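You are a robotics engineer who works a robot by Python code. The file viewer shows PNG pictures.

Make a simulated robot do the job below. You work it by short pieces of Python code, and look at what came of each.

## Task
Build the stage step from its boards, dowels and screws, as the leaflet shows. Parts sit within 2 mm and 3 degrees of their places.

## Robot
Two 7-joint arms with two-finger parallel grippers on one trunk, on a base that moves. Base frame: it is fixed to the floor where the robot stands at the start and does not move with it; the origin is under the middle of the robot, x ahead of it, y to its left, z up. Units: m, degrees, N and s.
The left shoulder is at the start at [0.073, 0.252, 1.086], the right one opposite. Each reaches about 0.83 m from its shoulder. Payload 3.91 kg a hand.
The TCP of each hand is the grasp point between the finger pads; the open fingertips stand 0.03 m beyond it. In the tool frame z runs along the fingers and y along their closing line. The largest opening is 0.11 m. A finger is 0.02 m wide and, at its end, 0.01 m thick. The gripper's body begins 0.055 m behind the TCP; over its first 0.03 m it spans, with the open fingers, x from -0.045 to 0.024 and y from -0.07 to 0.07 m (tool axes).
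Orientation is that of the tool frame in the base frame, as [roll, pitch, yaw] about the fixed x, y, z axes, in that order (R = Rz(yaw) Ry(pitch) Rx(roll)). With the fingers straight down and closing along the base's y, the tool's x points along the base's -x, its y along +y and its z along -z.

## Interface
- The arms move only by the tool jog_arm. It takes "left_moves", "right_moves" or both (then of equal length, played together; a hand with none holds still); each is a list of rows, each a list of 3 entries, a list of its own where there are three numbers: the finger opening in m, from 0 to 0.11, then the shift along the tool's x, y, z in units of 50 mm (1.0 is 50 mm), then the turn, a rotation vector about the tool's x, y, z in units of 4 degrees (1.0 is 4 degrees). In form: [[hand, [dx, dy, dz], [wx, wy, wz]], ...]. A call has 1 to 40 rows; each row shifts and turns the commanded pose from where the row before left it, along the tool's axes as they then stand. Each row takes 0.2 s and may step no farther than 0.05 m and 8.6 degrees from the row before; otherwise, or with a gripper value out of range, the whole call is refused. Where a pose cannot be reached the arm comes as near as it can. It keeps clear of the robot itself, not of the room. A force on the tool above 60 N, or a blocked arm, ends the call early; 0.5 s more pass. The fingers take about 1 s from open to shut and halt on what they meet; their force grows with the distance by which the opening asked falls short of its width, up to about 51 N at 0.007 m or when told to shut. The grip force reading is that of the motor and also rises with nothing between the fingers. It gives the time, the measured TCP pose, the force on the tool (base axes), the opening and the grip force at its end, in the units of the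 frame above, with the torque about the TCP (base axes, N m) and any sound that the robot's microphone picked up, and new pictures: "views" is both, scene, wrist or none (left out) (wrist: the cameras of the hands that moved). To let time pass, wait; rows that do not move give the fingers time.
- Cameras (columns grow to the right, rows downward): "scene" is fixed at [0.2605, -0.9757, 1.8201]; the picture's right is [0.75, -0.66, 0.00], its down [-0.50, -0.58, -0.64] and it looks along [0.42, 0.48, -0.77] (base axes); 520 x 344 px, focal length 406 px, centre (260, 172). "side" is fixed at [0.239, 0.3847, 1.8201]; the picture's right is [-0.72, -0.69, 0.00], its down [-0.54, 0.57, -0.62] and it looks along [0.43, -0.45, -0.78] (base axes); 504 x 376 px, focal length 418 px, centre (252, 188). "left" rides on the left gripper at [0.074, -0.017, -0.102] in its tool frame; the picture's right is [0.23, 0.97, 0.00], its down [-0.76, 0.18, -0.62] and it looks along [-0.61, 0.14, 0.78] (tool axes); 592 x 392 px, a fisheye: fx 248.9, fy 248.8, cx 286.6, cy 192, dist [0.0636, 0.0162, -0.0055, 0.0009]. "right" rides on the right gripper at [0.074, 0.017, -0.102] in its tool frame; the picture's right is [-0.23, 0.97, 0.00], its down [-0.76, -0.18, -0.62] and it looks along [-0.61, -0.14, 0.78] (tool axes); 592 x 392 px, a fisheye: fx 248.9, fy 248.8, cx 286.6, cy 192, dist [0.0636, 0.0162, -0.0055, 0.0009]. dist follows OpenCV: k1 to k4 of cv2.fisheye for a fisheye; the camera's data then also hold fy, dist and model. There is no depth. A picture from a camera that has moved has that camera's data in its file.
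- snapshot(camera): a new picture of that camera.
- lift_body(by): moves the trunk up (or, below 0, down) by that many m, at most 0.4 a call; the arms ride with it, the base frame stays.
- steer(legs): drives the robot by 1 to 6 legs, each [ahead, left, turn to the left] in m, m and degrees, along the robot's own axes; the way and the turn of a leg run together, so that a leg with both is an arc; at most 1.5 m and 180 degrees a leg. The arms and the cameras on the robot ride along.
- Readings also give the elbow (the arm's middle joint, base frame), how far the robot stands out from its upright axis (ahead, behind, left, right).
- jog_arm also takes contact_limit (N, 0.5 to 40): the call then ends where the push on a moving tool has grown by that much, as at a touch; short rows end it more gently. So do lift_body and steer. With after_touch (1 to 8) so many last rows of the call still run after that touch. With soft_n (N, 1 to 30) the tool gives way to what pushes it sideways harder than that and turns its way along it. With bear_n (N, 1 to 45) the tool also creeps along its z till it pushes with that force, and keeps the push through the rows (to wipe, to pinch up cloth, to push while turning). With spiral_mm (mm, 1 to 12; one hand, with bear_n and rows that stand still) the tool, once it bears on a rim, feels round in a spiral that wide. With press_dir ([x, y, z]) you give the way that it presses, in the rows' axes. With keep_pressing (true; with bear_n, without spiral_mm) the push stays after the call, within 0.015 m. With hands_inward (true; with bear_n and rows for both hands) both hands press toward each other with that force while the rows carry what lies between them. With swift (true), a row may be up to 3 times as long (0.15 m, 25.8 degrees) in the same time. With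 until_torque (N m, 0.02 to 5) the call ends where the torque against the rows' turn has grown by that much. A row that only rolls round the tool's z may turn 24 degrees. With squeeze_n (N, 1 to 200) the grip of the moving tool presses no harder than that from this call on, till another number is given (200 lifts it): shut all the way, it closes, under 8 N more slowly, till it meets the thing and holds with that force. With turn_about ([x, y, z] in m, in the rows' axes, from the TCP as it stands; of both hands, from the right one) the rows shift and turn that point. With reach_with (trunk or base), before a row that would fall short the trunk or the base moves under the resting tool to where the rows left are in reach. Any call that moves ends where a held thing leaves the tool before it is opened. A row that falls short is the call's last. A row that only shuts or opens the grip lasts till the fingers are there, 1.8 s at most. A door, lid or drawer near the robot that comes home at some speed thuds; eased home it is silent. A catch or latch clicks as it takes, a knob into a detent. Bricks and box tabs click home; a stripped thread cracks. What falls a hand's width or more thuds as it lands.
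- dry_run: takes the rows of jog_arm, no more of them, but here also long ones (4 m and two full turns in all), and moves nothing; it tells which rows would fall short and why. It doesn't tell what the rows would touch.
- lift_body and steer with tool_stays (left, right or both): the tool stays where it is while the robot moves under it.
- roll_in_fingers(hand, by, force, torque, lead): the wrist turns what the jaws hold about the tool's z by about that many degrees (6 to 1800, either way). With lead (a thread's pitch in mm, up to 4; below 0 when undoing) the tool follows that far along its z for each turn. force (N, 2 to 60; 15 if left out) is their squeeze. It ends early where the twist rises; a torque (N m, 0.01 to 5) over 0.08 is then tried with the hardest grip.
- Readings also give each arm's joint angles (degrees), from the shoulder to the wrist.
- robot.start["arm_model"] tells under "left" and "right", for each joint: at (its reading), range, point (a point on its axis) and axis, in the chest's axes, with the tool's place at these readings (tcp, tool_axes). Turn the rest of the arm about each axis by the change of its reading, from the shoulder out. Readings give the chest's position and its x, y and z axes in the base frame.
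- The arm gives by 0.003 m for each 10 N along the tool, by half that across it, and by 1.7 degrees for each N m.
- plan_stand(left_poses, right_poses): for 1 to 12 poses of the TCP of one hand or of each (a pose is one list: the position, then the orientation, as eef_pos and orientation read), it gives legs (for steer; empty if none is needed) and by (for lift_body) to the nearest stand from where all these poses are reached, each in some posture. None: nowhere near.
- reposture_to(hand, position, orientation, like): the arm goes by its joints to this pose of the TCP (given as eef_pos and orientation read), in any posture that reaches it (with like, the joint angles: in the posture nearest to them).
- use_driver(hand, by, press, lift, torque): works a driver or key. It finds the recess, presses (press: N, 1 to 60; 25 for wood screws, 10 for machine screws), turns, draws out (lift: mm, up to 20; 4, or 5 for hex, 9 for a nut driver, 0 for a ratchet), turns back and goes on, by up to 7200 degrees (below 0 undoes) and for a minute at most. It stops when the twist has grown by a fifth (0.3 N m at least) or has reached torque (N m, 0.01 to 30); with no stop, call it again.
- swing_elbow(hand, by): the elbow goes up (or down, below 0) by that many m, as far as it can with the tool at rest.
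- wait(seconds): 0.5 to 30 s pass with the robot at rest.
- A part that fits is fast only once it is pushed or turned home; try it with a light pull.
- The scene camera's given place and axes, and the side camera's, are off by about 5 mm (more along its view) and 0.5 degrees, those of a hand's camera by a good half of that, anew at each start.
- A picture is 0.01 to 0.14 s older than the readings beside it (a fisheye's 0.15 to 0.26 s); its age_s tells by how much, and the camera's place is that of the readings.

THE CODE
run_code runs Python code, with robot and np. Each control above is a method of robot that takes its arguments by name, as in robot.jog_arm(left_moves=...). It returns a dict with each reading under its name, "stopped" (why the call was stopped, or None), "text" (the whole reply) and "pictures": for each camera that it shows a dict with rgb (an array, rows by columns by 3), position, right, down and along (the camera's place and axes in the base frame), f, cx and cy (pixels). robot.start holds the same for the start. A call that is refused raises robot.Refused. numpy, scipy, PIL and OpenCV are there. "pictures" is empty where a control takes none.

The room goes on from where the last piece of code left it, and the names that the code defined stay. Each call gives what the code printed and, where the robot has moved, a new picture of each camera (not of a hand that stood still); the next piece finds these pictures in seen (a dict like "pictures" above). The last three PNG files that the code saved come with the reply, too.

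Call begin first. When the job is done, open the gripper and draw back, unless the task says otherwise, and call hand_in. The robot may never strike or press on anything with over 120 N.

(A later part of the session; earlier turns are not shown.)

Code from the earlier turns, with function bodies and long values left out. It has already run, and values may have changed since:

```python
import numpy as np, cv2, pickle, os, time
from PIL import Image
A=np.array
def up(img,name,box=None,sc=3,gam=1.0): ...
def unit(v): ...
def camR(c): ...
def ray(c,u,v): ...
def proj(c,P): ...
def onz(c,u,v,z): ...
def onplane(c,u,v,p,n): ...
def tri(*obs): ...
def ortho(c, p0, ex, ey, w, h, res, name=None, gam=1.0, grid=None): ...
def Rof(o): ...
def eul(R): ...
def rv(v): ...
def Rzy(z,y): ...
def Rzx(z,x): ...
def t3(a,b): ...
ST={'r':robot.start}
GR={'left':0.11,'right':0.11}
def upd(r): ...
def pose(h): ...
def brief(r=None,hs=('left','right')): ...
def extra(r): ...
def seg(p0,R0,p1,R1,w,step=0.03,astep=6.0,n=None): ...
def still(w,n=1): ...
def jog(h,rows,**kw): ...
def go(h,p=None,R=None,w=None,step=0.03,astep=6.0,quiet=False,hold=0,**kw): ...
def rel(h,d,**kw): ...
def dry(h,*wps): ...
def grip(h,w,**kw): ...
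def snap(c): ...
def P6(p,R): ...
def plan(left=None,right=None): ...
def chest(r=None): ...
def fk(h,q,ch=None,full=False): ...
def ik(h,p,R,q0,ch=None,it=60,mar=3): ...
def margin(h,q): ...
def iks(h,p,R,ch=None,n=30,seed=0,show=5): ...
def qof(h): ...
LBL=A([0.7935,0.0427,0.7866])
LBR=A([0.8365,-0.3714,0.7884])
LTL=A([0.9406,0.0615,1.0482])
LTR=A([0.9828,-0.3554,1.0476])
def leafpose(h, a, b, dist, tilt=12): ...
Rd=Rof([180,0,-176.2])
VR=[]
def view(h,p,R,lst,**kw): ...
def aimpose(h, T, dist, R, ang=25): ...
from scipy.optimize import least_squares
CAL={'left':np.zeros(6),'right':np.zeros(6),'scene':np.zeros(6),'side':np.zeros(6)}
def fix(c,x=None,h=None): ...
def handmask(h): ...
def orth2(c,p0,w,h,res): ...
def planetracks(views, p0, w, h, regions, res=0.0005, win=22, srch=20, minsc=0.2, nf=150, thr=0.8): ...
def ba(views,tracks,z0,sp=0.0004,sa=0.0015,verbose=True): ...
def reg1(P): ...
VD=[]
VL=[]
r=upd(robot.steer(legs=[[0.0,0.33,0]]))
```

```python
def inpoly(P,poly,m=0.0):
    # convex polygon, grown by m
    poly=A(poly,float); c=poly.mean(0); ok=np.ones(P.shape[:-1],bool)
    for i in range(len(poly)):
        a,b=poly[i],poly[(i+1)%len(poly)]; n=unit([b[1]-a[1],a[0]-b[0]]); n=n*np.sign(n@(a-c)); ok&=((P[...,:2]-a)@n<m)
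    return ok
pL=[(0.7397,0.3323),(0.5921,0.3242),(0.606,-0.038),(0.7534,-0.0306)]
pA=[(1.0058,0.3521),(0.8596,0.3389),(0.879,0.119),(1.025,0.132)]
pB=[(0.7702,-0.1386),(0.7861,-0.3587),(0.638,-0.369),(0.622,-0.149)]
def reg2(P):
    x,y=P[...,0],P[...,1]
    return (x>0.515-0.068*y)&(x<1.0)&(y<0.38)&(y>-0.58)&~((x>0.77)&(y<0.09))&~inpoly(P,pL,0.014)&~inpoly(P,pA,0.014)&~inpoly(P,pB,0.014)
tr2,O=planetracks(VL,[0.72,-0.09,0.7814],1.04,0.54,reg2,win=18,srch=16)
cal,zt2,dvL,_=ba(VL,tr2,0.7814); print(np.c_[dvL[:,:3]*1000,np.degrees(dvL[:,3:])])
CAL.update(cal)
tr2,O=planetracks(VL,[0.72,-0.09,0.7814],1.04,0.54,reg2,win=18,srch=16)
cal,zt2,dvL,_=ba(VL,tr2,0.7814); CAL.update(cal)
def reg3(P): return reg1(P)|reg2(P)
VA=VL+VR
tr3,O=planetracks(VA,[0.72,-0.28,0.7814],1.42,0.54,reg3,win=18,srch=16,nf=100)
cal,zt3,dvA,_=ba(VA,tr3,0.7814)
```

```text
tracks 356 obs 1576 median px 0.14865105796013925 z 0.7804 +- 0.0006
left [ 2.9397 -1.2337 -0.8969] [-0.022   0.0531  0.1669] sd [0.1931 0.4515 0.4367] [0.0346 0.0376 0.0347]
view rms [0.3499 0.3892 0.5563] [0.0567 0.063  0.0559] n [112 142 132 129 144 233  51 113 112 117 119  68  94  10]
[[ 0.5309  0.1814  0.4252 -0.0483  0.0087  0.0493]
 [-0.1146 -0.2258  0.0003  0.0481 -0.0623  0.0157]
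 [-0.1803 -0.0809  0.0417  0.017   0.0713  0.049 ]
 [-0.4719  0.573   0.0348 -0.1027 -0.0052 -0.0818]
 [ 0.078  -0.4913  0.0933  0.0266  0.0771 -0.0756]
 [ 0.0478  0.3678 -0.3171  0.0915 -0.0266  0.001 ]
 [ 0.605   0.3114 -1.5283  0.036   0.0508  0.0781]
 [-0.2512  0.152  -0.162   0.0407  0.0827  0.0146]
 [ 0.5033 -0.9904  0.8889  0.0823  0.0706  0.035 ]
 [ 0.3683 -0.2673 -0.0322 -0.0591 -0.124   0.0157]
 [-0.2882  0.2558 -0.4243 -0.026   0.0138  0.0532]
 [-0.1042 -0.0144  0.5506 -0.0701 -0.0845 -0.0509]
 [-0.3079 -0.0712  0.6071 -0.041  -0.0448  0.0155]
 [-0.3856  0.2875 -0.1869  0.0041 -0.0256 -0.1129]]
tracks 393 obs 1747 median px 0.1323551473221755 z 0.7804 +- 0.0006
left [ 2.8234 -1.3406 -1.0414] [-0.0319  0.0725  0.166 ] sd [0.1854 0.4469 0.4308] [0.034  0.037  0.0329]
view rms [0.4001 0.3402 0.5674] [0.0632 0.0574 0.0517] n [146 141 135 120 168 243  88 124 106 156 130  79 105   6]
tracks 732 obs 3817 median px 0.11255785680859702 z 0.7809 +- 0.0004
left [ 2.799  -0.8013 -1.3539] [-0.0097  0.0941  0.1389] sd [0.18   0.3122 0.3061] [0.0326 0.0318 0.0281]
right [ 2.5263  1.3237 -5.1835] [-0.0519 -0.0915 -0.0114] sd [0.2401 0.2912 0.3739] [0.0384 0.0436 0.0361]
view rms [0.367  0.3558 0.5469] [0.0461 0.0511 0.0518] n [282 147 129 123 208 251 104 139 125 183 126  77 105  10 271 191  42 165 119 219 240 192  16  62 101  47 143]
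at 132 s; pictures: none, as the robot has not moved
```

```python
CAL.update(cal); ZT=0.781
VAc=[fix(c,CAL[c['h']]+dvA[k]) for k,c in enumerate(VA)]
lib5 = r'''
from scipy.ndimage import map_coordinates, gaussian_filter1d
HM={h:handmask(h) for h in('left','right')}
def boxedges(c,R,d):
    E=[]
    for a in range(3):
        b,e=(a+1)%3,(a+2)%3
        for sb in(-1,1):
            for se in(-1,1):
                m=np.zeros(3); m[b]=sb*d[b]/2; m[e]=se*d[e]/2; h=np.zeros(3); h[a]=d[a]/2
                E.append((c+R@(m-h),c+R@(m+h),R[:,b]*sb,R[:,e]*se,(a,sb,se)))
    return E
def drawsegs(cam,segs,sc=3,box=None,gam=1.0,col=(255,0,0),pts=None,dots=True,im=None):
    box=box or (0,0,cam['rgb'].shape[1],cam['rgb'].shape[0])
    if im is None:
        im=cam['rgb'][box[1]:box[3],box[0]:box[2]]; im=(255*(im/255.)**gam).astype(np.uint8)
        im=cv2.resize(im,None,fx=sc,fy=sc,interpolation=cv2.INTER_CUBIC)
    T=lambda P:(proj(cam,P)-A(box[:2])+0.5)*sc-0.5
    for s in segs:
        n=max(3,int(np.linalg.norm(T(s[0])-T(s[1]))/7)); uv=T(np.linspace(s[0],s[1],min(n,400)))
        for u in uv:
            if np.abs(u).max()<1e4: cv2.circle(im,(int(round(u[0]*4)),int(round(u[1]*4))),3,col,-1,cv2.LINE_AA,2)
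    for P in (pts if pts is not None else []):
        u=T(A(P,float)); cv2.drawMarker(im,(int(round(u[0])),int(round(u[1]))),(0,255,255),cv2.MARKER_CROSS,9,1)
    return im
def visedges(cam,c,R,d,mode='vis'):
    out=[]
    for a,b,n1,n2,k in boxedges(c,R,d):
        v=unit(cam['position']-(a+b)/2); f1,f2=v@n1,v@n2
        if (f1>0 or f2>0): out.append((a,b,f1,f2,k))
    return out
def edgefind(cam,a,b,srch=3.0,n=25,mask=None,thr=6,t0=0.04,t1=0.96):
    t=np.linspace(t0,t1,n); P=a+t[:,None]*(b-a); uv=proj(cam,P); d=proj(cam,P+1e-4*unit(b-a))-uv; d/=np.linalg.norm(d,axis=1,keepdims=True); N=np.c_[-d[:,1],d[:,0]]
    H,W=cam['rgb'].shape[:2]; s=np.arange(-srch-1,srch+1.01,0.25); res=[]
    if 'lin' not in cam: cam['lin']=cam['rgb'].astype(np.float32)
    for i in range(n):
        u=uv[i]
        if not(srch+2<u[0]<W-srch-3 and srch+2<u[1]<H-srch-3): continue
        if mask is not None and not mask[int(u[1]),int(u[0])]: continue
        q=u+s[:,None,None]*N[i]+np.linspace(-1.5,1.5,4)[None,:,None]*d[i]
        pr=np.stack([map_coordinates(cam['lin'][...,ch],[q[...,1],q[...,0]],order=1).mean(1) for ch in range(3)],1)
        g=np.linalg.norm(gaussian_filter1d(pr,2.0,axis=0,order=1),axis=1)*4/1.732; j=4+int(g[4:-4].argmax())
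        if g[j]<thr or g[j]<g[j-1] or g[j]<g[j+1]: continue
        o=s[j]+0.25*0.5*(g[j-1]-g[j+1])/(g[j-1]-2*g[j]+g[j+1]-1e-9)
        res.append((t[i],u+o*N[i],N[i],g[j]))
    return res
def fitmodel(cams,segfun,x0,srchs=(5,3,2),prior=None,n=25,thr=6,masks=None,verbose=True):
    # segfun(x,cam,keys=None)->dict key:(a,b)
    x=A(x0,float); x0=x.copy()
    for sr in srchs:
        ob=[]
        for ci,cam in enumerate(cams):
            mk=masks[ci] if masks is not None else HM.get(cam.get('h'))
            for k,(a,b) in segfun(x,cam,None).items():
                e=edgefind(cam,a,b,sr,n,mk,thr)
                if len(e)>=3: ob.append((ci,k,A([i[0] for i in e]),A([i[1] for i in e]),A([i[2] for i in e])))
        def f(y):
            r=[]; S={}
            for ci,k,t,uv,N in ob:
                if ci not in S: S[ci]=segfun(y,cams[ci],'all')
                a,b=S[ci][k]; r.append(((proj(cams[ci],a+t[:,None]*(b-a))-uv)*N).sum(1))
            if prior is not None: r.append(0.3*(y-x0)/A(prior))
            return np.concatenate(r)
        so=least_squares(f,x,loss='cauchy',f_scale=max(0.35,sr/6),x_scale=0.001); x=so.x
    if verbose: print('fit n',len(so.fun),'med %.2f px'%np.median(np.abs(so.fun)))
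    return x,ob
def flatbox(x,z0):
    return A([x[0],x[1],z0+x[5]/2]),rv([0,0,np.degrees(x[2])]),A(x[3:6])
def flatsegs(z0):
    def sf(x,cam,keys):
        c,R,d=flatbox(x,z0); out={}
        for a,b,n1,n2,k in boxedges(c,R,d):
            v=unit(cam['position']-(a+b)/2); f1,f2=v@n1,v@n2
            if keys=='all': out[k]=(a,b); continue
            top=min(a[2],b[2])>z0+1e-4
            if top and (f1*f2<0) and min(abs(f1),abs(f2))>0.03: out[k]=(a,b)
        return out
    return sf
'''
open('lib5.py','w').write(lib5); exec(lib5)
BX={}
for nm,x0,vs in [('L',[0.673,0.147,np.radians(2.3),0.148,0.362,0.016],range(14)),('A',[0.942,0.235,np.radians(4.5),0.148,0.22,0.016],[5,8,10,11,12,13]),('B',[0.704,-0.254,np.radians(4.2),0.148,0.22,0.016],[0,1,2,3,4,5,14,19,20])]:
    cams=[VAc[i] for i in vs]
    x,ob=fitmodel(cams,flatsegs(ZT),x0,(8,5,3,2)); BX[nm]=x; print(nm,x,np.degrees(x[2]))
ims=[]
for i in (4,5,7,8,12,13):
    segs=[]
    for nm in BX: segs+=visedges(VAc[i],*flatbox(BX[nm],ZT))
    ims.append(drawsegs(VAc[i],segs,2,(40,0,440,230),0.7))
Image.fromarray(np.vstack([np.hstack(ims[i:i+2]) for i in(0,2,4)])).save('a.png')
```

```text
fit n 326 med 0.07 px
L [0.6725 0.1542 0.0378 0.1516 0.3627 0.0171] 2.165538625881874
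fit n 183 med 0.08 px
A [0.941  0.244  0.0811 0.1565 0.2201 0.0175] 4.64601619627102
fit n 227 med 0.09 px
B [ 0.6799 -0.2486  0.0709  0.198   0.2199  0.0176] 4.064927160768052
at 132 s; pictures: a.png
```

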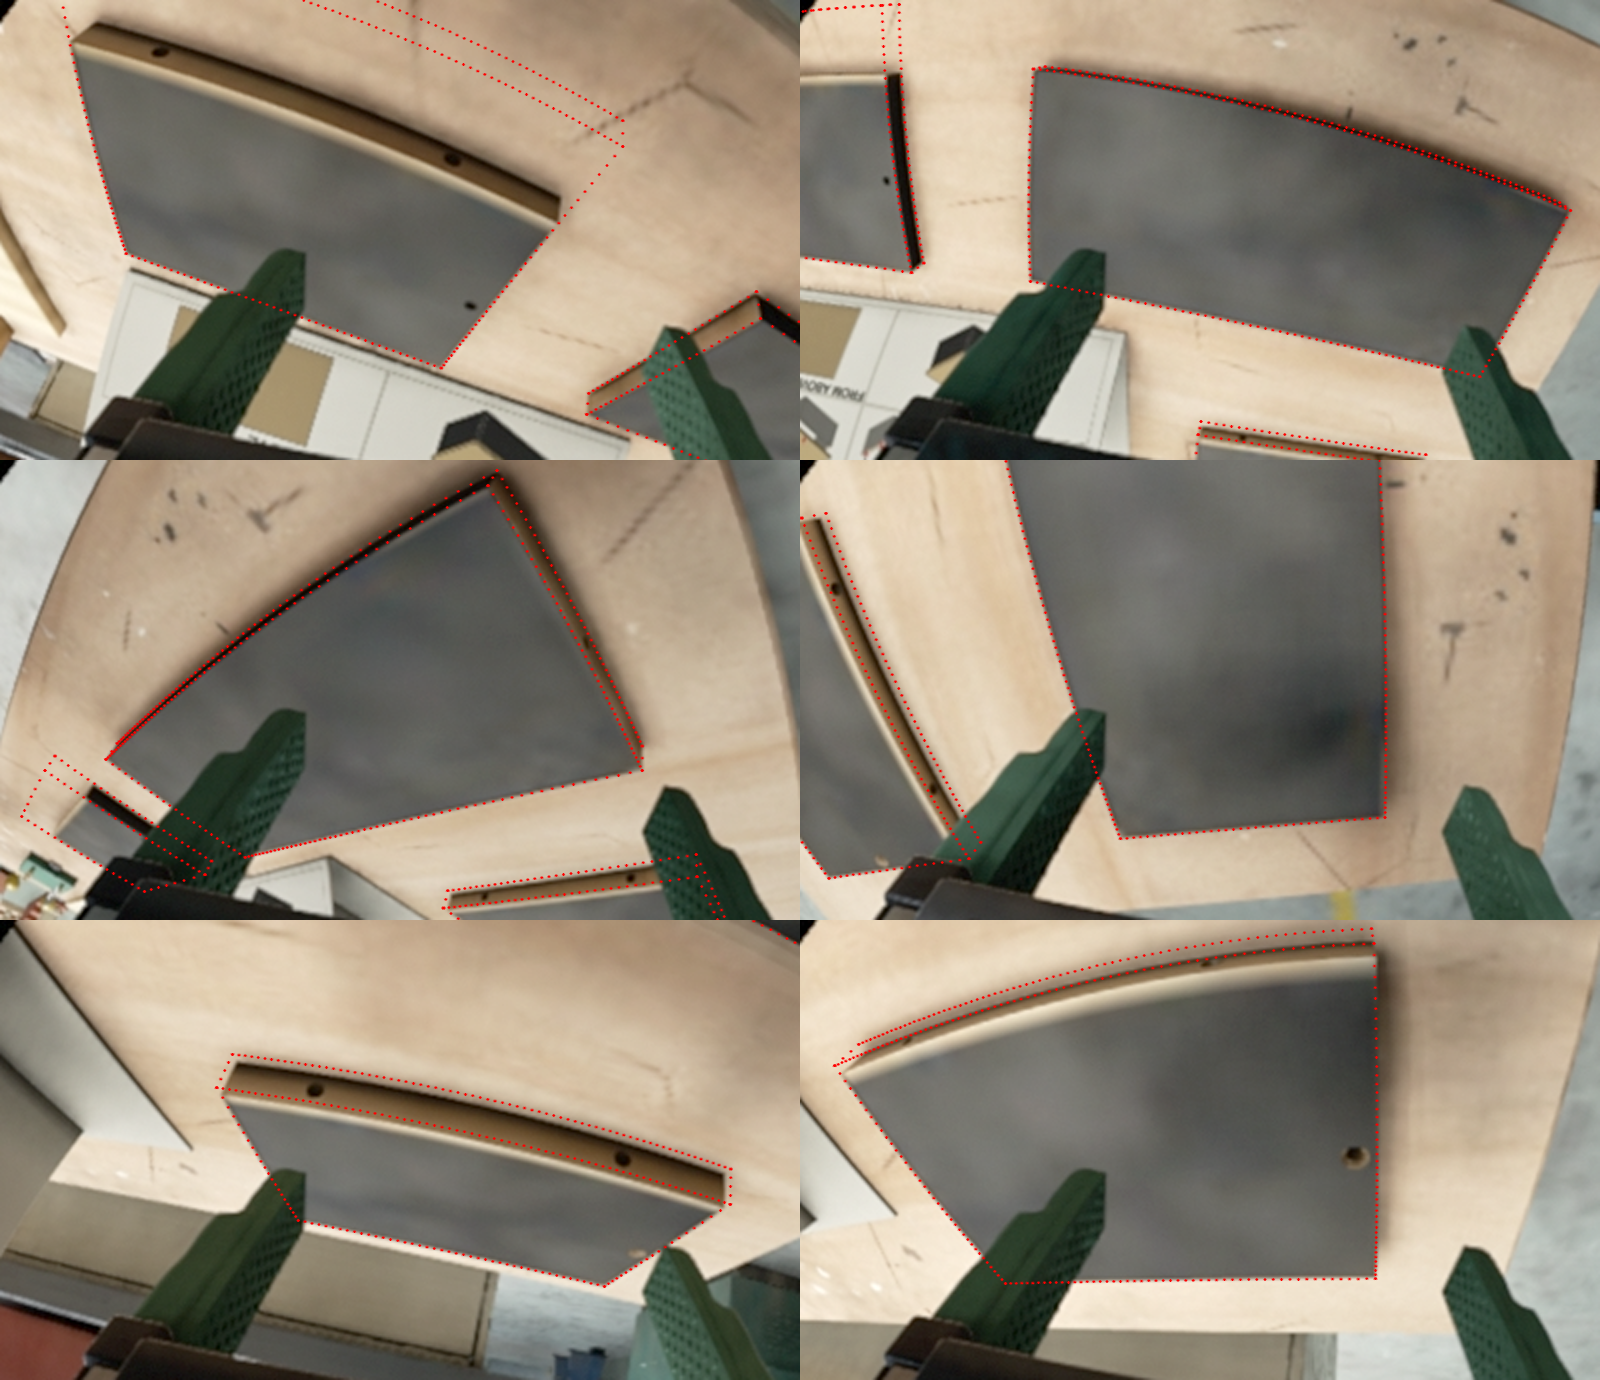

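```python
for nm in 'AB':
    x=BX[nm]; u=A([np.cos(x[2]),np.sin(x[2])]); x[:2]+=u*(x[3]-0.1518)/2; x[3]=0.1518
def gridim(im,res,stepmm=10):
    im=im.copy(); ny,nx=im.shape[:2]; st=stepmm/1000/res
    for i in range(-int(nx/2/st),int(nx/2/st)+1):
        u=int(round(nx/2+i*st)); cv2.line(im,(u,0),(u,12),(0,255,255),1); cv2.putText(im,str(i*stepmm),(u-8,24),0,0.35,(255,255,0),1); cv2.line(im,(u,ny//2-3),(u,ny//2+3),(0,255,255),1)
    for i in range(-int(ny/2/st),int(ny/2/st)+1):
        v=int(round(ny/2+i*st)); cv2.line(im,(0,v),(12,v),(0,255,255),1); cv2.putText(im,str(i*stepmm),(14,v+4),0,0.35,(255,255,0),1); cv2.line(im,(nx//2-3,v),(nx//2+3,v),(0,255,255),1)
    return im
ims=[]
cA,RA,dA=flatbox(BX['A'],ZT); cB,RB,dB=flatbox(BX['B'],ZT); cL,RL,dL=flatbox(BX['L'],ZT)
res=0.00016
ims.append(gridim(ortho(VAc[12],cA-RA[:,0]*dA[0]/2,-RA[:,1],[0,0,-1],0.24,0.036,res,gam=0.6),res))
ims.append(gridim(ortho(VAc[4],cB-RB[:,0]*dB[0]/2,-RB[:,1],[0,0,-1],0.24,0.036,res,gam=0.6),res))
ims.append(gridim(ortho(VAc[13],cA+RA[:,1]*0.101+RA[:,2]*dA[2]/2,RA[:,0],-RA[:,1],0.24,0.036,res,gam=0.6),res))
ims.append(gridim(ortho(VAc[3],cB+RB[:,1]*0.101+RB[:,2]*dB[2]/2,RB[:,0],-RB[:,1],0.24,0.036,res,gam=0.6),res))
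ims.append(gridim(ortho(VAc[1],cL-RL[:,1]*dL[1]/2,RL[:,0],[0,0,-1],0.24,0.036,res,gam=0.6),res))
ims.append(gridim(ortho(VAc[7],cL+RL[:,1]*dL[1]/2,RL[:,0],[0,0,-1],0.24,0.036,res,gam=0.6),res))
Image.fromarray(np.vstack(ims)).save('a.png'); print(BX)
```

```text
{'L': array([0.6725, 0.1542, 0.0378, 0.1516, 0.3627, 0.0171]), 'A': array([0.9433, 0.2441, 0.0811, 0.1518, 0.2201, 0.0175]), 'B': array([ 0.703 , -0.247 ,  0.0709,  0.1518,  0.2199,  0.0176])}
at 132 s; pictures: a.png
```

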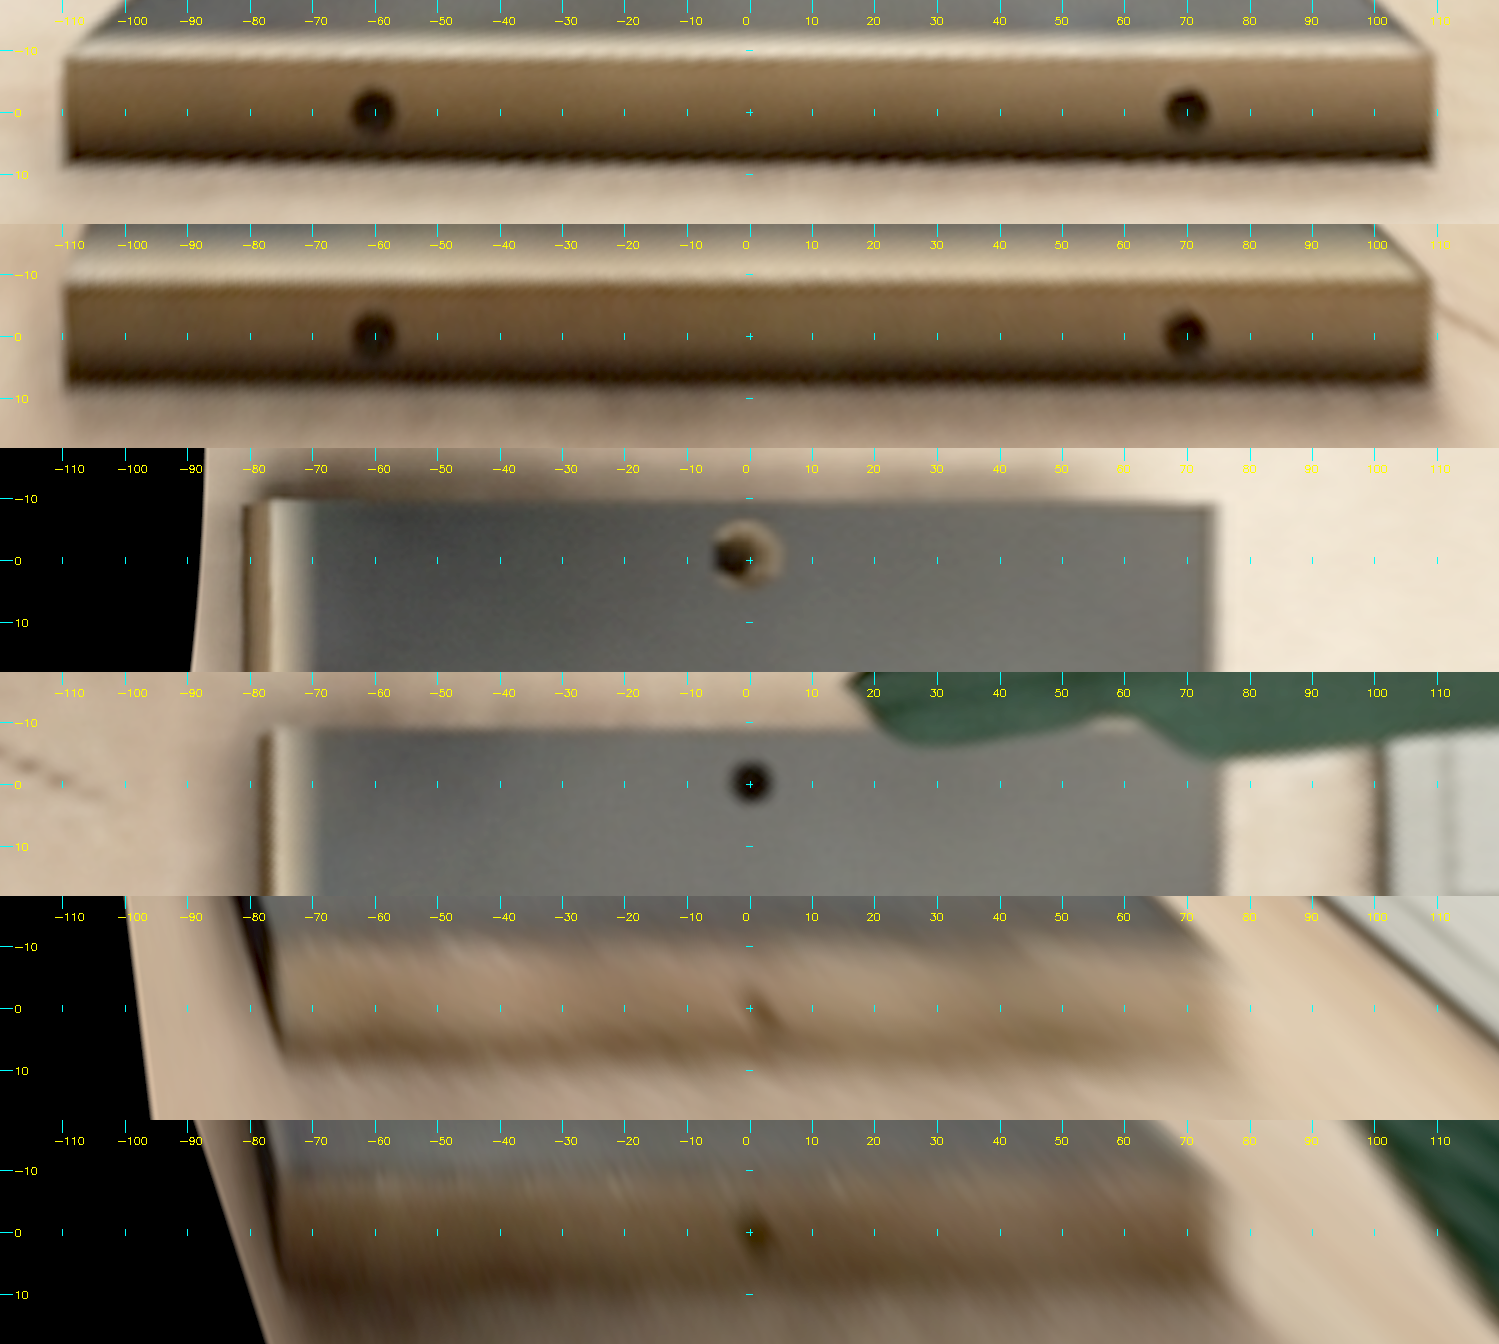

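```python
def tabsegs(x,cam,keys):
    o=A([x[0],x[1],ZT]); X=A([np.cos(x[2]),np.sin(x[2]),0]); Y=A([-X[1],X[0],0]); out={}
    d=cam['position']-o
    for i in range(6):
        if keys=='all' or d@X>0.01: out['f%d'%i]=(o-Y*0.22*i,o-Y*0.22*(i+1))
    for i in range(3):
        if keys=='all' or d@Y<-0.01: out['l%d'%i]=(o+X*0.19*i,o+X*0.19*(i+1))
    return out
x,ob=fitmodel(VAc,tabsegs,[0.478,0.392,np.radians(3.9)],(8,5,3,2)); print(x,np.degrees(x[2]))
TO=A([x[0],x[1],ZT]); TA=np.degrees(x[2]); RT=rv([0,0,TA]); EX,EY,EZ=RT.T
def W(X,Y,Z=0.0): return TO+RT@A([X,Y,Z],float)
def Tb(p): return RT.T@(A(p,float)-TO)
for nm in BX: print(nm,Tb([BX[nm][0],BX[nm][1],ZT]),np.degrees(BX[nm][2])-TA)
for p in (LBL,LBR,LTL,LTR): print(Tb(p))
c=fix(seen['left'],h='left')
im=ortho(c,W(0,0.5,-ZT),-EY,-EX,3,2.4,0.0025,gam=0.7).copy()
for Y in np.arange(-1,2.01,0.25):
    u=int(600-(Y-0.5)/0.0025); cv2.line(im,(u,0),(u,959),(0,255,255),1); cv2.putText(im,'%.2f'%Y,(u+2,12),0,0.45,(255,255,0),1)
for X in np.arange(-1,1.2,0.25):
    v=int(480-X/0.0025); cv2.line(im,(0,v),(1199,v),(0,255,255),1); cv2.putText(im,'%.2f'%X,(2,v-2),0,0.45,(255,255,0),1)
Image.fromarray(im).save('a.png')
print(Tb([0.2146,0.02,0]))
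```

```text
fit n 1183 med 0.40 px
[0.4739 0.3939 0.0724] 4.149164357064537
L [ 0.1807 -0.2535  0.    ] -1.9836257311826628
A [ 0.4573 -0.1833  0.    ] 0.49685183920648335
B [ 0.1821 -0.6558  0.    ] -0.08423719629648474
[ 0.2933 -0.3734  0.0056]
[ 0.3062 -0.7895  0.0074]
[ 0.4414 -0.3653  0.2672]
[ 0.4533 -0.7842  0.2666]
[-0.2857 -0.3542 -0.781 ]
at 132 s; pictures: a.png
```

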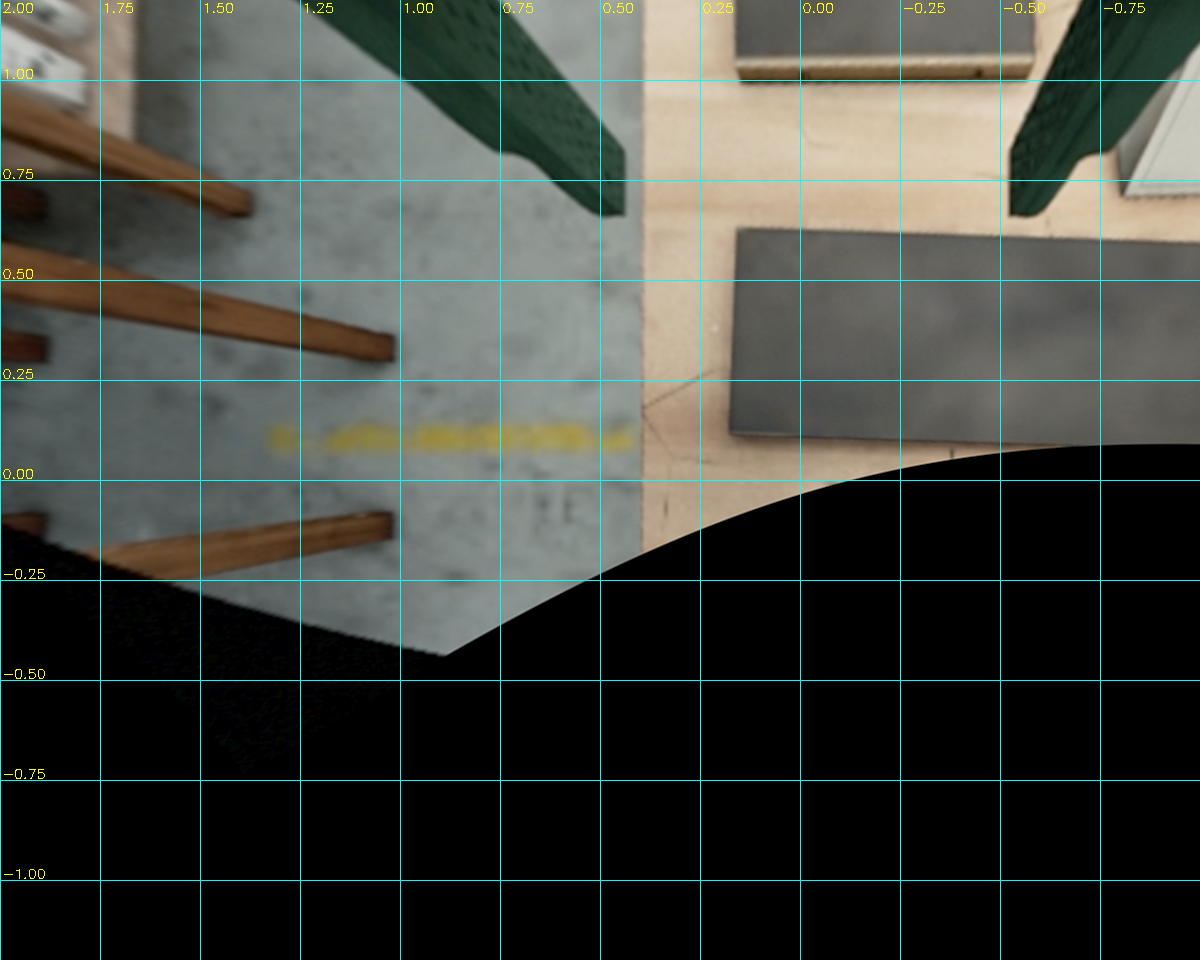

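```python
lib6 = r'''
def Rdn(yaw=0,pit=0):
    # fingers down; pit>0 tilts the fingers away from the camera side's opposite (ahead for yaw 0)
    return RT@rv([0,0,yaw])@rv([0,-pit,0])@np.diag([-1.,1,-1])
def tp(h):
    p,R=pose(h); return Tb(p)
def show(h):
    r=ST['r']; p,R=pose(h); Q=RT.T@R
    print(h,'T',np.round(Tb(p)*1000,1),'z',np.round(Q[:,2],3),'y',np.round(Q[:,1],3),'F',np.round(RT.T@A(r[h+'_ft_force']),1),'M',np.round(RT.T@A(r[h+'_torque']),2),'w',r[h+'_gripper_width'],'g',r[h+'_finger_force'],'q',np.round(qof(h)).astype(int).tolist())
def base():
    b=ST['r']['robot x, y, heading']; t=Tb([b[0],b[1],ZT]); return A([t[0],t[1],b[2]-TA])
def drive(X,Y,a=0,**kw):
    b=base(); d=rv([0,0,-b[2]])@A([X-b[0],Y-b[1],0]); da=a-b[2]
    if abs(da)>3: legs=[[float(d[0]),float(d[1]),0.0],[0.0,0.0,float(da)]]
    else: legs=[[float(d[0]),float(d[1]),float(da)]]
    r=upd(robot.steer(legs=legs,**kw)); print('base',base(),r['stopped']); extra(r); return r
def rest(t=0.6): return upd(robot.wait(seconds=t))
def look(h):
    c=robot.snapshot(camera=h)['pictures'][h]; c['h']=h
    if h in('left','right'): c['tp'],c['tR']=pose(h)
    return fix(c)
'''
open('lib6.py','w').write(lib6); exec(lib6)
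go('left',W(0.29,-0.25,0.15),Rdn(),quiet=True); show('left')
go('left',W(0.29,-0.25,0.045),Rdn(),quiet=True); show('left')
go('left',W(0.29,-0.25,0.045),Rdn(),quiet=True); show('left')
r=go('left',W(0.29,-0.25,0.022),Rdn(),step=0.001,contact_limit=3); show('left')
rest(); show('left')
```

```text
go left err 4.6mm 0.2deg
left p [0.7843, 0.1621, 0.9317] o [180.0, 0.0, -175.7] F [-0.7, -1.0, -0.2] T [-0.06, -0.01, -0.02] w 0.1099 g 0.1 q [126.5, 21.6, -92.7, 79.6, -84.6, 90.4, -121.9] el [0.5791, 0.3929, 1.1159]
  > left joints allow a turn about the tool's z of: [50.0, -300.0]
left T [ 292.8 -253.7  150.7] z [-0.  0. -1.] y [-0.003  1.     0.   ] F [-0.8 -0.9 -0.2] M [-0.06 -0.01 -0.02] w 0.1099 g 0.1 q [126, 22, -93, 80, -85, 90, -122]
left T [ 291.  -248.1   46.5] z [ 0.  0. -1.] y [0.006 1.    0.   ] F [-0.4  0.5 -0.2] M [-0.02 -0.01  0.03] w 0.1099 g 0.1 q [118, 22, -98, 80, -91, 81, -122]
left T [ 287.9 -251.2   45.9] z [ 0. -0. -1.] y [-0.003  1.    -0.   ] F [0.3 0.1 0.9] M [-0.03  0.02 -0.02] w 0.1099 g 0.0 q [118, 22, -98, 80, -91, 81, -121]
go left err 7.4mm 0.2deg
STOPPED: stopped in row 17 (left hand): the force on the tool changed by as much as was asked; the commanded pose now lies on the row's line, as far along as the tool got
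left p [0.7792, 0.1654, 0.8101] o [-180.0, 0.0, -175.7] F [0.2, -0.7, 0.8] T [0.01, 0.0, 0.01] w 0.1099 g 0.1 q [116.6, 21.5, -98.6, 79.3, -92.0, 79.3, -121.5] el [0.5795, 0.3932, 1.0566]
  > left joints allow a turn about the tool's z of: [50.0, -290.0]
  > stopped in row 17 (left hand): the force on the tool changed by as much as was asked; the commanded pose now lies on the row's line, as far along as the tool got
left T [ 287.9 -250.    29.1] z [ 0. -0. -1.] y [-0.003  1.    -0.   ] F [ 0.1 -0.7  0.8] M [ 0.01 -0.    0.01] w 0.1099 g 0.1 q [117, 22, -99, 79, -92, 79, -122]
left T [ 290.  -248.6   29.5] z [ 0. -0. -1.] y [-0.003  1.    -0.   ] F [-0.5 -0.3  0.2] M [ 0.03 -0.02  0.  ] w 0.1099 g 0.1 q [117, 22, -99, 79, -92, 79, -122]
at 140 s; pictures: scene, left, side
```

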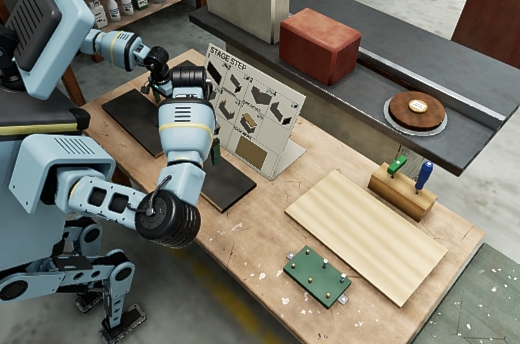

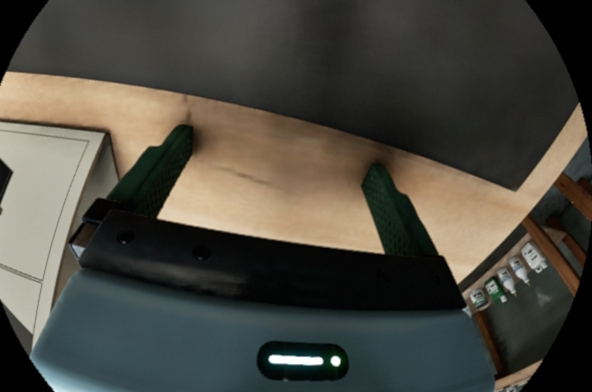

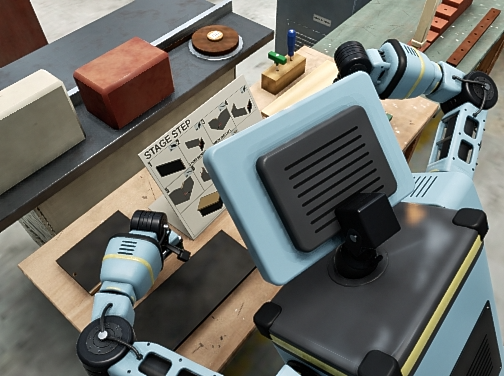

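```python
go('left',W(0.29,-0.25,0.07),Rdn(),quiet=True)
log=[];prev=None
for i in range(16):
    r=rest(0.5); c=look('left')
    g=cv2.cvtColor(ortho(c,W(0.275,-0.25,0),-EY,-EX,0.07,0.07,0.0002),cv2.COLOR_RGB2GRAY).astype(np.float32)
    g2=cv2.cvtColor(ortho(c if prev is None else dict(prev[1],rgb=c['rgb']),W(0.30,-0.25,0),-EY,-EX,0.07,0.05,0.0002),cv2.COLOR_RGB2GRAY).astype(np.float32)
    if prev is None: prev=(g2,c)
    M=np.eye(2,3,dtype=np.float32)
    try: _,M=cv2.findTransformECC(prev[0],g2,M,cv2.MOTION_TRANSLATION,(3,100,1e-6),None,5)
    except Exception as e: pass
    print(r['clock'],np.round(tp('left')*1000,1),np.round(tp('right')*1000,1),'cam',np.round(Tb(c['position'])*1000,1),'img',np.round(M[::-1,2]*0.2,1),'chest',np.round(Tb(r['chest position'])*1000,1),r['robot x, y, heading'])
```

```text
141.3 [ 287.4 -248.6   69.4] [  90.1 -730.   299.6] cam [ 212.5 -265.2  171.5] img [0. 0.] chest [-231.3 -354.9  313.6] [0.2146, 0.0197, 4.0]
141.8 [ 287.4 -248.7   69.3] [  90.1 -730.   299.6] cam [ 212.4 -265.3  171.4] img [-0.1 -0. ] chest [-231.3 -354.9  313.6] [0.2146, 0.0197, 4.0]
142.3 [ 287.4 -248.7   69.3] [  90.1 -730.   299.6] cam [ 212.4 -265.3  171.4] img [-0.1 -0.1] chest [-231.3 -354.9  313.6] [0.2146, 0.0197, 4.0]
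142.8 [ 287.4 -248.7   69.3] [  90.1 -730.   299.6] cam [ 212.4 -265.3  171.4] img [-0.1  0. ] chest [-231.3 -354.9  313.6] [0.2146, 0.0197, 4.0]
143.3 [ 287.4 -248.6   69.3] [  90.1 -730.   299.6] cam [ 212.4 -265.3  171.4] img [-0.  -0.1] chest [-231.3 -354.9  313.6] [0.2146, 0.0197, 4.0]
143.8 [ 287.4 -248.6   69.3] [  90.1 -730.   299.6] cam [ 212.4 -265.3  171.4] img [-0.  -0.1] chest [-231.3 -354.9  313.6] [0.2146, 0.0197, 4.0]
144.3 [ 287.4 -248.6   69.3] [  90.1 -730.   299.6] cam [ 212.4 -265.3  171.4] img [-0.1 -0.1] chest [-231.3 -354.9  313.6] [0.2146, 0.0197, 4.0]
144.8 [ 287.4 -248.7   69.3] [  90.1 -730.   299.6] cam [ 212.4 -265.3  171.4] img [-0.1 -0.1] chest [-231.3 -354.9  313.6] [0.2146, 0.0197, 4.0]
145.3 [ 287.4 -248.7   69.3] [  90.1 -730.   299.6] cam [ 212.4 -265.3  171.4] img [-0.1 -0.1] chest [-231.3 -354.9  313.6] [0.2146, 0.0197, 4.0]
145.9 [ 287.4 -248.6   69.3] [  90.1 -730.   299.6] cam [ 212.4 -265.3  171.4] img [-0.1 -0.1] chest [-231.3 -354.9  313.6] [0.2146, 0.0197, 4.0]
146.4 [ 287.4 -248.7   69.3] [  90.1 -730.   299.6] cam [ 212.4 -265.3  171.4] img [-0.1  0. ] chest [-231.3 -354.9  313.6] [0.2146, 0.0197, 4.0]
146.9 [ 287.4 -248.6   69.3] [  90.1 -730.   299.6] cam [ 212.4 -265.3  171.4] img [-0.1 -0.1] chest [-231.3 -354.9  313.6] [0.2146, 0.0197, 4.0]
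147.4 [ 287.4 -248.6   69.3] [  90.1 -730.   299.6] cam [ 212.4 -265.3  171.4] img [-0.1 -0.2] chest [-231.3 -354.9  313.6] [0.2146, 0.0197, 4.0]
147.9 [ 287.4 -248.7   69.3] [  90.1 -730.   299.6] cam [ 212.4 -265.3  171.4] img [-0.1 -0.1] chest [-231.3 -354.9  313.6] [0.2146, 0.0197, 4.0]
148.4 [ 287.4 -248.7   69.3] [  90.1 -730.   299.6] cam [ 212.4 -265.3  171.4] img [-0.1 -0.1] chest [-231.3 -354.9  313.6] [0.2146, 0.0197, 4.0]
148.9 [ 287.4 -248.6   69.3] [  90.1 -730.   299.6] cam [ 212.4 -265.3  171.4] img [-0.1 -0.1] chest [-231.3 -354.9  313.6] [0.2146, 0.0197, 4.0]
at 149 s; pictures: scene, left, side
```

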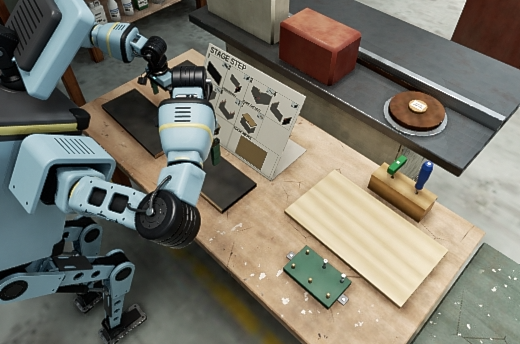

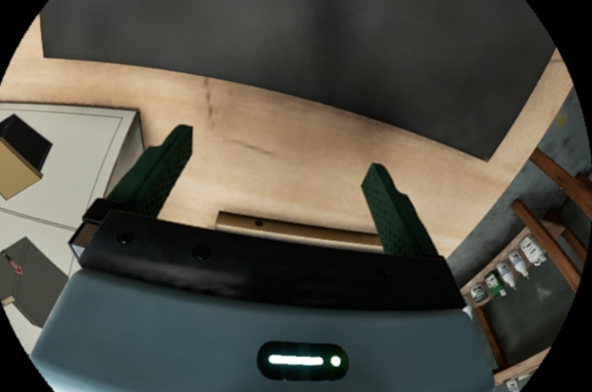

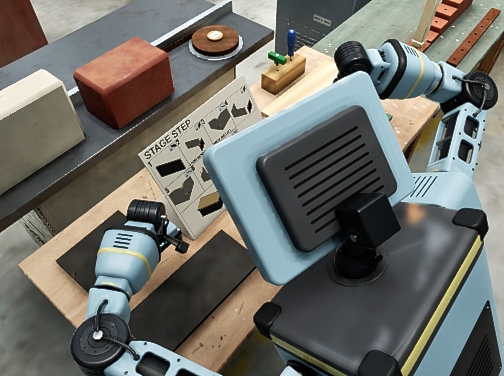

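```python
def stepT(h,d,n=1,**kw):
    p,R=pose(h); v=R.T@(RT@A(d,float))/n/0.05
    return jog(h,[[GR[h],v.tolist(),[0,0,0]]]*n,**kw)
p_=tp('left')
for d in [(2.6,0,0),(0,-1.3,0),(0.3,0,0),(0.3,0,0),(-0.3,0,0),(-0.3,0,0),(0,0.3,0),(0,-0.3,0),(0,0,0.5),(0,0,-0.5),(0,0,20),(0,0,-20),(-20,0,0),(20,0,0)]:
    r=stepT('left',A(d)/1000,n=1 if max(np.abs(d))<5 else 4); a=tp('left'); t1=r['clock']; rest(0.5); b=tp('left'); rest(0.5); c_=tp('left')
    print(d,t1,np.round((a-p_)*1000,1),np.round((b-p_)*1000,1),np.round((c_-p_)*1000,1),np.round(c_*1000,1),ST['r']['left_orientation']); p_=c_
```

```text
(2.6, 0, 0) 149.6 [ 3.9 -1.7 -0.4] [ 3.9 -1.8 -0.2] [ 3.9 -1.8 -0.2] [ 291.3 -250.3   69.1] [-179.8, 0.1, -176.2]
(0, -1.3, 0) 151.0 [ 1.2 -1.   0.3] [ 1.  -1.1  0.2] [ 1.  -1.1  0.2] [ 292.3 -251.4   69.3] [-179.8, 0.1, -176.2]
(0.3, 0, 0) 152.3 [0. 0. 0.] [0.  0.1 0. ] [0.  0.1 0. ] [ 292.3 -251.3   69.3] [-179.8, 0.1, -176.2]
(0.3, 0, 0) 153.6 [0. 0. 0.] [0. 0. 0.] [0. 0. 0.] [ 292.3 -251.3   69.3] [-179.8, 0.1, -176.2]
(-0.3, 0, 0) 154.9 [-0.  -0.1  0. ] [-0.  -0.1  0. ] [ 0.1 -0.1  0. ] [ 292.4 -251.4   69.3] [-179.8, 0.1, -176.2]
(-0.3, 0, 0) 156.2 [-0.1  0.   0. ] [-1.8 -0.9  0.1] [-1.8 -0.9  0.1] [ 290.7 -252.3   69.4] [-179.8, 0.1, -176.2]
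(0, 0.3, 0) 157.7 [ 1.8 -0.1  0.1] [ 1.8 -0.1  0. ] [ 1.8 -0.   0. ] [ 292.5 -252.3   69.4] [-179.8, 0.1, -176.2]
(0, -0.3, 0) 159.0 [0. 0. 0.] [0. 0. 0.] [-0.  -0.1  0. ] [ 292.5 -252.4   69.4] [-179.8, 0.1, -176.2]
(0, 0, 0.5) 160.3 [0. 0. 0.] [0. 0. 0.] [0. 0. 0.] [ 292.5 -252.4   69.4] [-179.8, 0.1, -176.2]
(0, 0, -0.5) 161.6 [0. 0. 0.] [0. 0. 0.] [0. 0. 0.] [ 292.5 -252.4   69.4] [-179.8, 0.1, -176.2]
(0, 0, 20) 163.8 [-0.6  0.3 20.5] [-0.4  0.  20.5] [-0.5 -0.1 20.4] [ 292.  -252.5   89.8] [-179.8, 0.1, -176.2]
(0, 0, -20) 166.0 [  0.3   0.7 -20.7] [  0.5   1.  -20.6] [  0.4   1.  -20.6] [ 292.3 -251.5   69.2] [-179.8, 0.1, -176.2]
(-20, 0, 0) 168.3 [-21.3  -0.3   0.8] [-21.2  -0.1   0.8] [-21.2  -0.2   0.8] [ 271.2 -251.7   70. ] [-179.8, 0.1, -176.2]
(20, 0, 0) 170.3 [20.9  0.9 -0.6] [20.5  0.6 -0.7] [20.5  0.7 -0.6] [ 291.7 -251.    69.4] [-179.8, 0.1, -176.2]
at 171 s; pictures: scene, left, side
```

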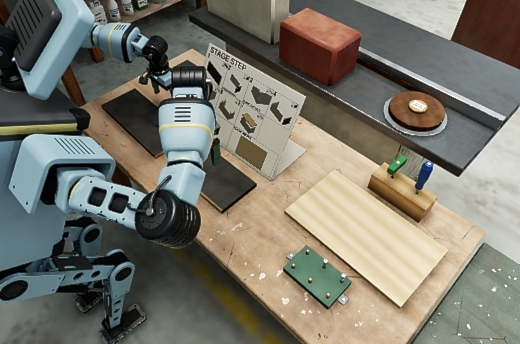

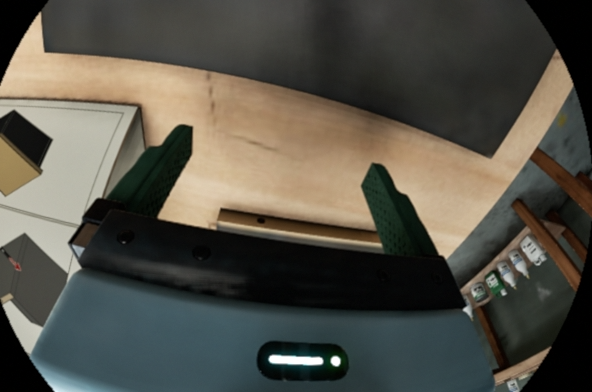

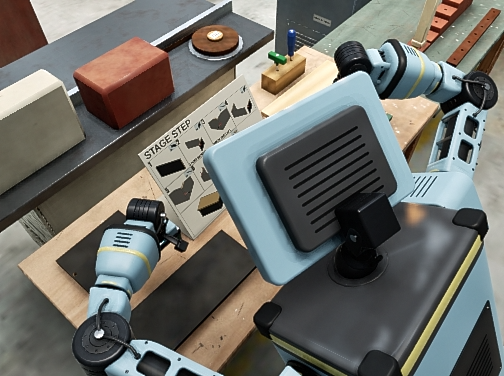

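```python
c0=look('left')
def gimg(c):
    g=ortho(dict(c0,rgb=c['rgb']),W(0.305,-0.245,0),-EY,-EX,0.09,0.07,0.0002)[...,2].astype(np.float32); return cv2.GaussianBlur(g,(0,0),3)-cv2.GaussianBlur(g,(0,0),25)
g0=gimg(c0); p_=tp('left'); cum=np.zeros(3); M=np.eye(2,3,dtype=np.float32)
for d in [(0.3,0,0)]*5+[(-0.3,0,0)]*5+[(0,0.3,0)]*4+[(0,-0.3,0)]*4+[(1,0,0),(-1,0,0),(0,1,0),(0,-1,0)]:
    stepT('left',A(d)/1000); rest(0.5); c=look('left'); cum+=d
    _,M=cv2.findTransformECC(g0,gimg(c),M,cv2.MOTION_TRANSLATION,(3,100,1e-6),None,5)
    print('cmd',np.round(cum,1),'read',np.round((tp('left')-p_)*1000,1),'campos',np.round(RT.T@(c['position']-c0['position'])*1000,1),'img',np.round(M[::-1,2]*0.2,2),ST['r']['left_joint angles'])
```

```text
cmd [0.3 0.  0. ] read [0. 0. 0.] campos [ 0.1  0.1 -0. ] img [0.   0.04] [119.5, 21.7, -95.9, 79.8, -90.0, 83.4, -122.1]
cmd [0.6 0.  0. ] read [ 0.7 -0.1  1. ] campos [ 1.   1.1 -0.9] img [0.94 0.15] [119.5, 21.6, -95.9, 79.5, -90.0, 83.4, -122.3]
cmd [0.9 0.  0. ] read [0.7 0.  1. ] campos [ 1.1  1.1 -0.9] img [1.01 0.13] [119.5, 21.6, -95.9, 79.5, -90.0, 83.4, -122.3]
cmd [1.2 0.  0. ] read [ 0.7 -0.1  1. ] campos [ 1.   1.1 -0.9] img [1.   0.14] [119.5, 21.6, -95.9, 79.5, -90.0, 83.4, -122.3]
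cmd [1.5 0.  0. ] read [ 1.2 -2.2  0.1] campos [ 2.  -0.  -0.6] img [ 1.7  -0.55] [119.5, 21.4, -95.9, 79.3, -90.0, 83.4, -122.4]
cmd [1.2 0.  0. ] read [ 1.4 -2.1  0.1] campos [ 2.   0.2 -0.6] img [ 1.72 -0.45] [119.5, 21.5, -95.9, 79.3, -90.0, 83.4, -122.4]
cmd [0.9 0.  0. ] read [1.5 0.1 1. ] campos [ 0.6  1.  -1.4] img [1.09 0.3 ] [119.5, 21.6, -95.9, 79.5, -90.0, 83.4, -122.4]
cmd [0.6 0.  0. ] read [ 1.5 -0.   0.9] campos [ 0.6  0.8 -1.4] img [1.02 0.15] [119.5, 21.6, -95.9, 79.5, -90.0, 83.4, -122.4]
cmd [0.3 0.  0. ] read [ 1.4 -0.9  1.6] campos [ 0.9 -0.2 -1. ] img [ 0.5  -0.24] [119.5, 21.6, -95.9, 79.6, -90.1, 83.4, -122.3]
cmd [-0.  0.  0.] read [ 1.4 -0.9  1.6] campos [ 0.9 -0.1 -1. ] img [ 0.57 -0.06] [119.5, 21.6, -95.9, 79.6, -90.1, 83.4, -122.3]
cmd [-0.   0.3  0. ] read [ 0.  -0.8 -0.2] campos [ 0.2  1.5 -0.6] img [-0.34 -0.12] [119.5, 21.7, -95.9, 79.9, -90.1, 83.4, -122.1]
cmd [-0.   0.6  0. ] read [ 1.1 -1.2  0. ] campos [-1.5  1.3 -0.7] img [-0.4   0.54] [119.5, 21.8, -95.9, 79.9, -90.1, 83.4, -122.1]
cmd [-0.   0.9  0. ] read [ 1.6 -0.   0.4] campos [ 0.6  1.3 -0.7] img [0.27 1.07] [119.5, 21.8, -95.9, 79.8, -90.1, 83.4, -122.3]
cmd [-0.   1.2  0. ] read [1.6 0.1 0.4] campos [ 0.7  1.3 -0.6] img [0.27 1.13] [119.5, 21.8, -95.9, 79.8, -90.1, 83.4, -122.3]
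cmd [-0.   0.9  0. ] read [ 0.7 -0.4  1.2] campos [-0.2  1.2 -0.9] img [-0.39  0.48] [119.5, 21.8, -95.9, 79.9, -90.1, 83.4, -122.1]
cmd [-0.   0.6  0. ] read [ 0.8 -0.5  1.2] campos [-0.2  1.1 -0.9] img [-0.38  0.47] [119.5, 21.8, -95.9, 79.9, -90.1, 83.4, -122.1]
cmd [-0.   0.3  0. ] read [ 0.8 -0.5  1.2] campos [-0.2  1.2 -0.9] img [-0.36  0.56] [119.5, 21.8, -95.9, 79.9, -90.1, 83.4, -122.1]
cmd [-0. -0.  0.] read [ 0.8 -0.5  1.2] campos [-0.2  1.2 -0.9] img [-0.37  0.53] [119.5, 21.8, -95.9, 79.9, -90.1, 83.4, -122.1]
cmd [ 1. -0.  0.] read [ 0.8 -0.7 -1. ] campos [ 0.6  0.2 -0.5] img [ 0.35 -0.11] [119.5, 21.6, -95.9, 79.7, -90.1, 83.4, -122.2]
cmd [-0. -0.  0.] read [ 0.8 -0.6 -1. ] campos [ 0.6  0.2 -0.5] img [ 0.31 -0.12] [119.5, 21.6, -95.9, 79.7, -90.1, 83.4, -122.2]
cmd [-0.  1.  0.] read [-0.1  0.6  0.9] campos [ 1.   2.5 -1.2] img [-0.27  1.15] [119.5, 21.9, -95.9, 80.0, -90.1, 83.4, -122.2]
cmd [-0. -0.  0.] read [-0.1  0.5  0.9] campos [ 1.   2.4 -1.2] img [-0.29  1.08] [119.5, 21.9, -95.9, 80.0, -90.1, 83.4, -122.2]
at 191 s; pictures: scene, side
```

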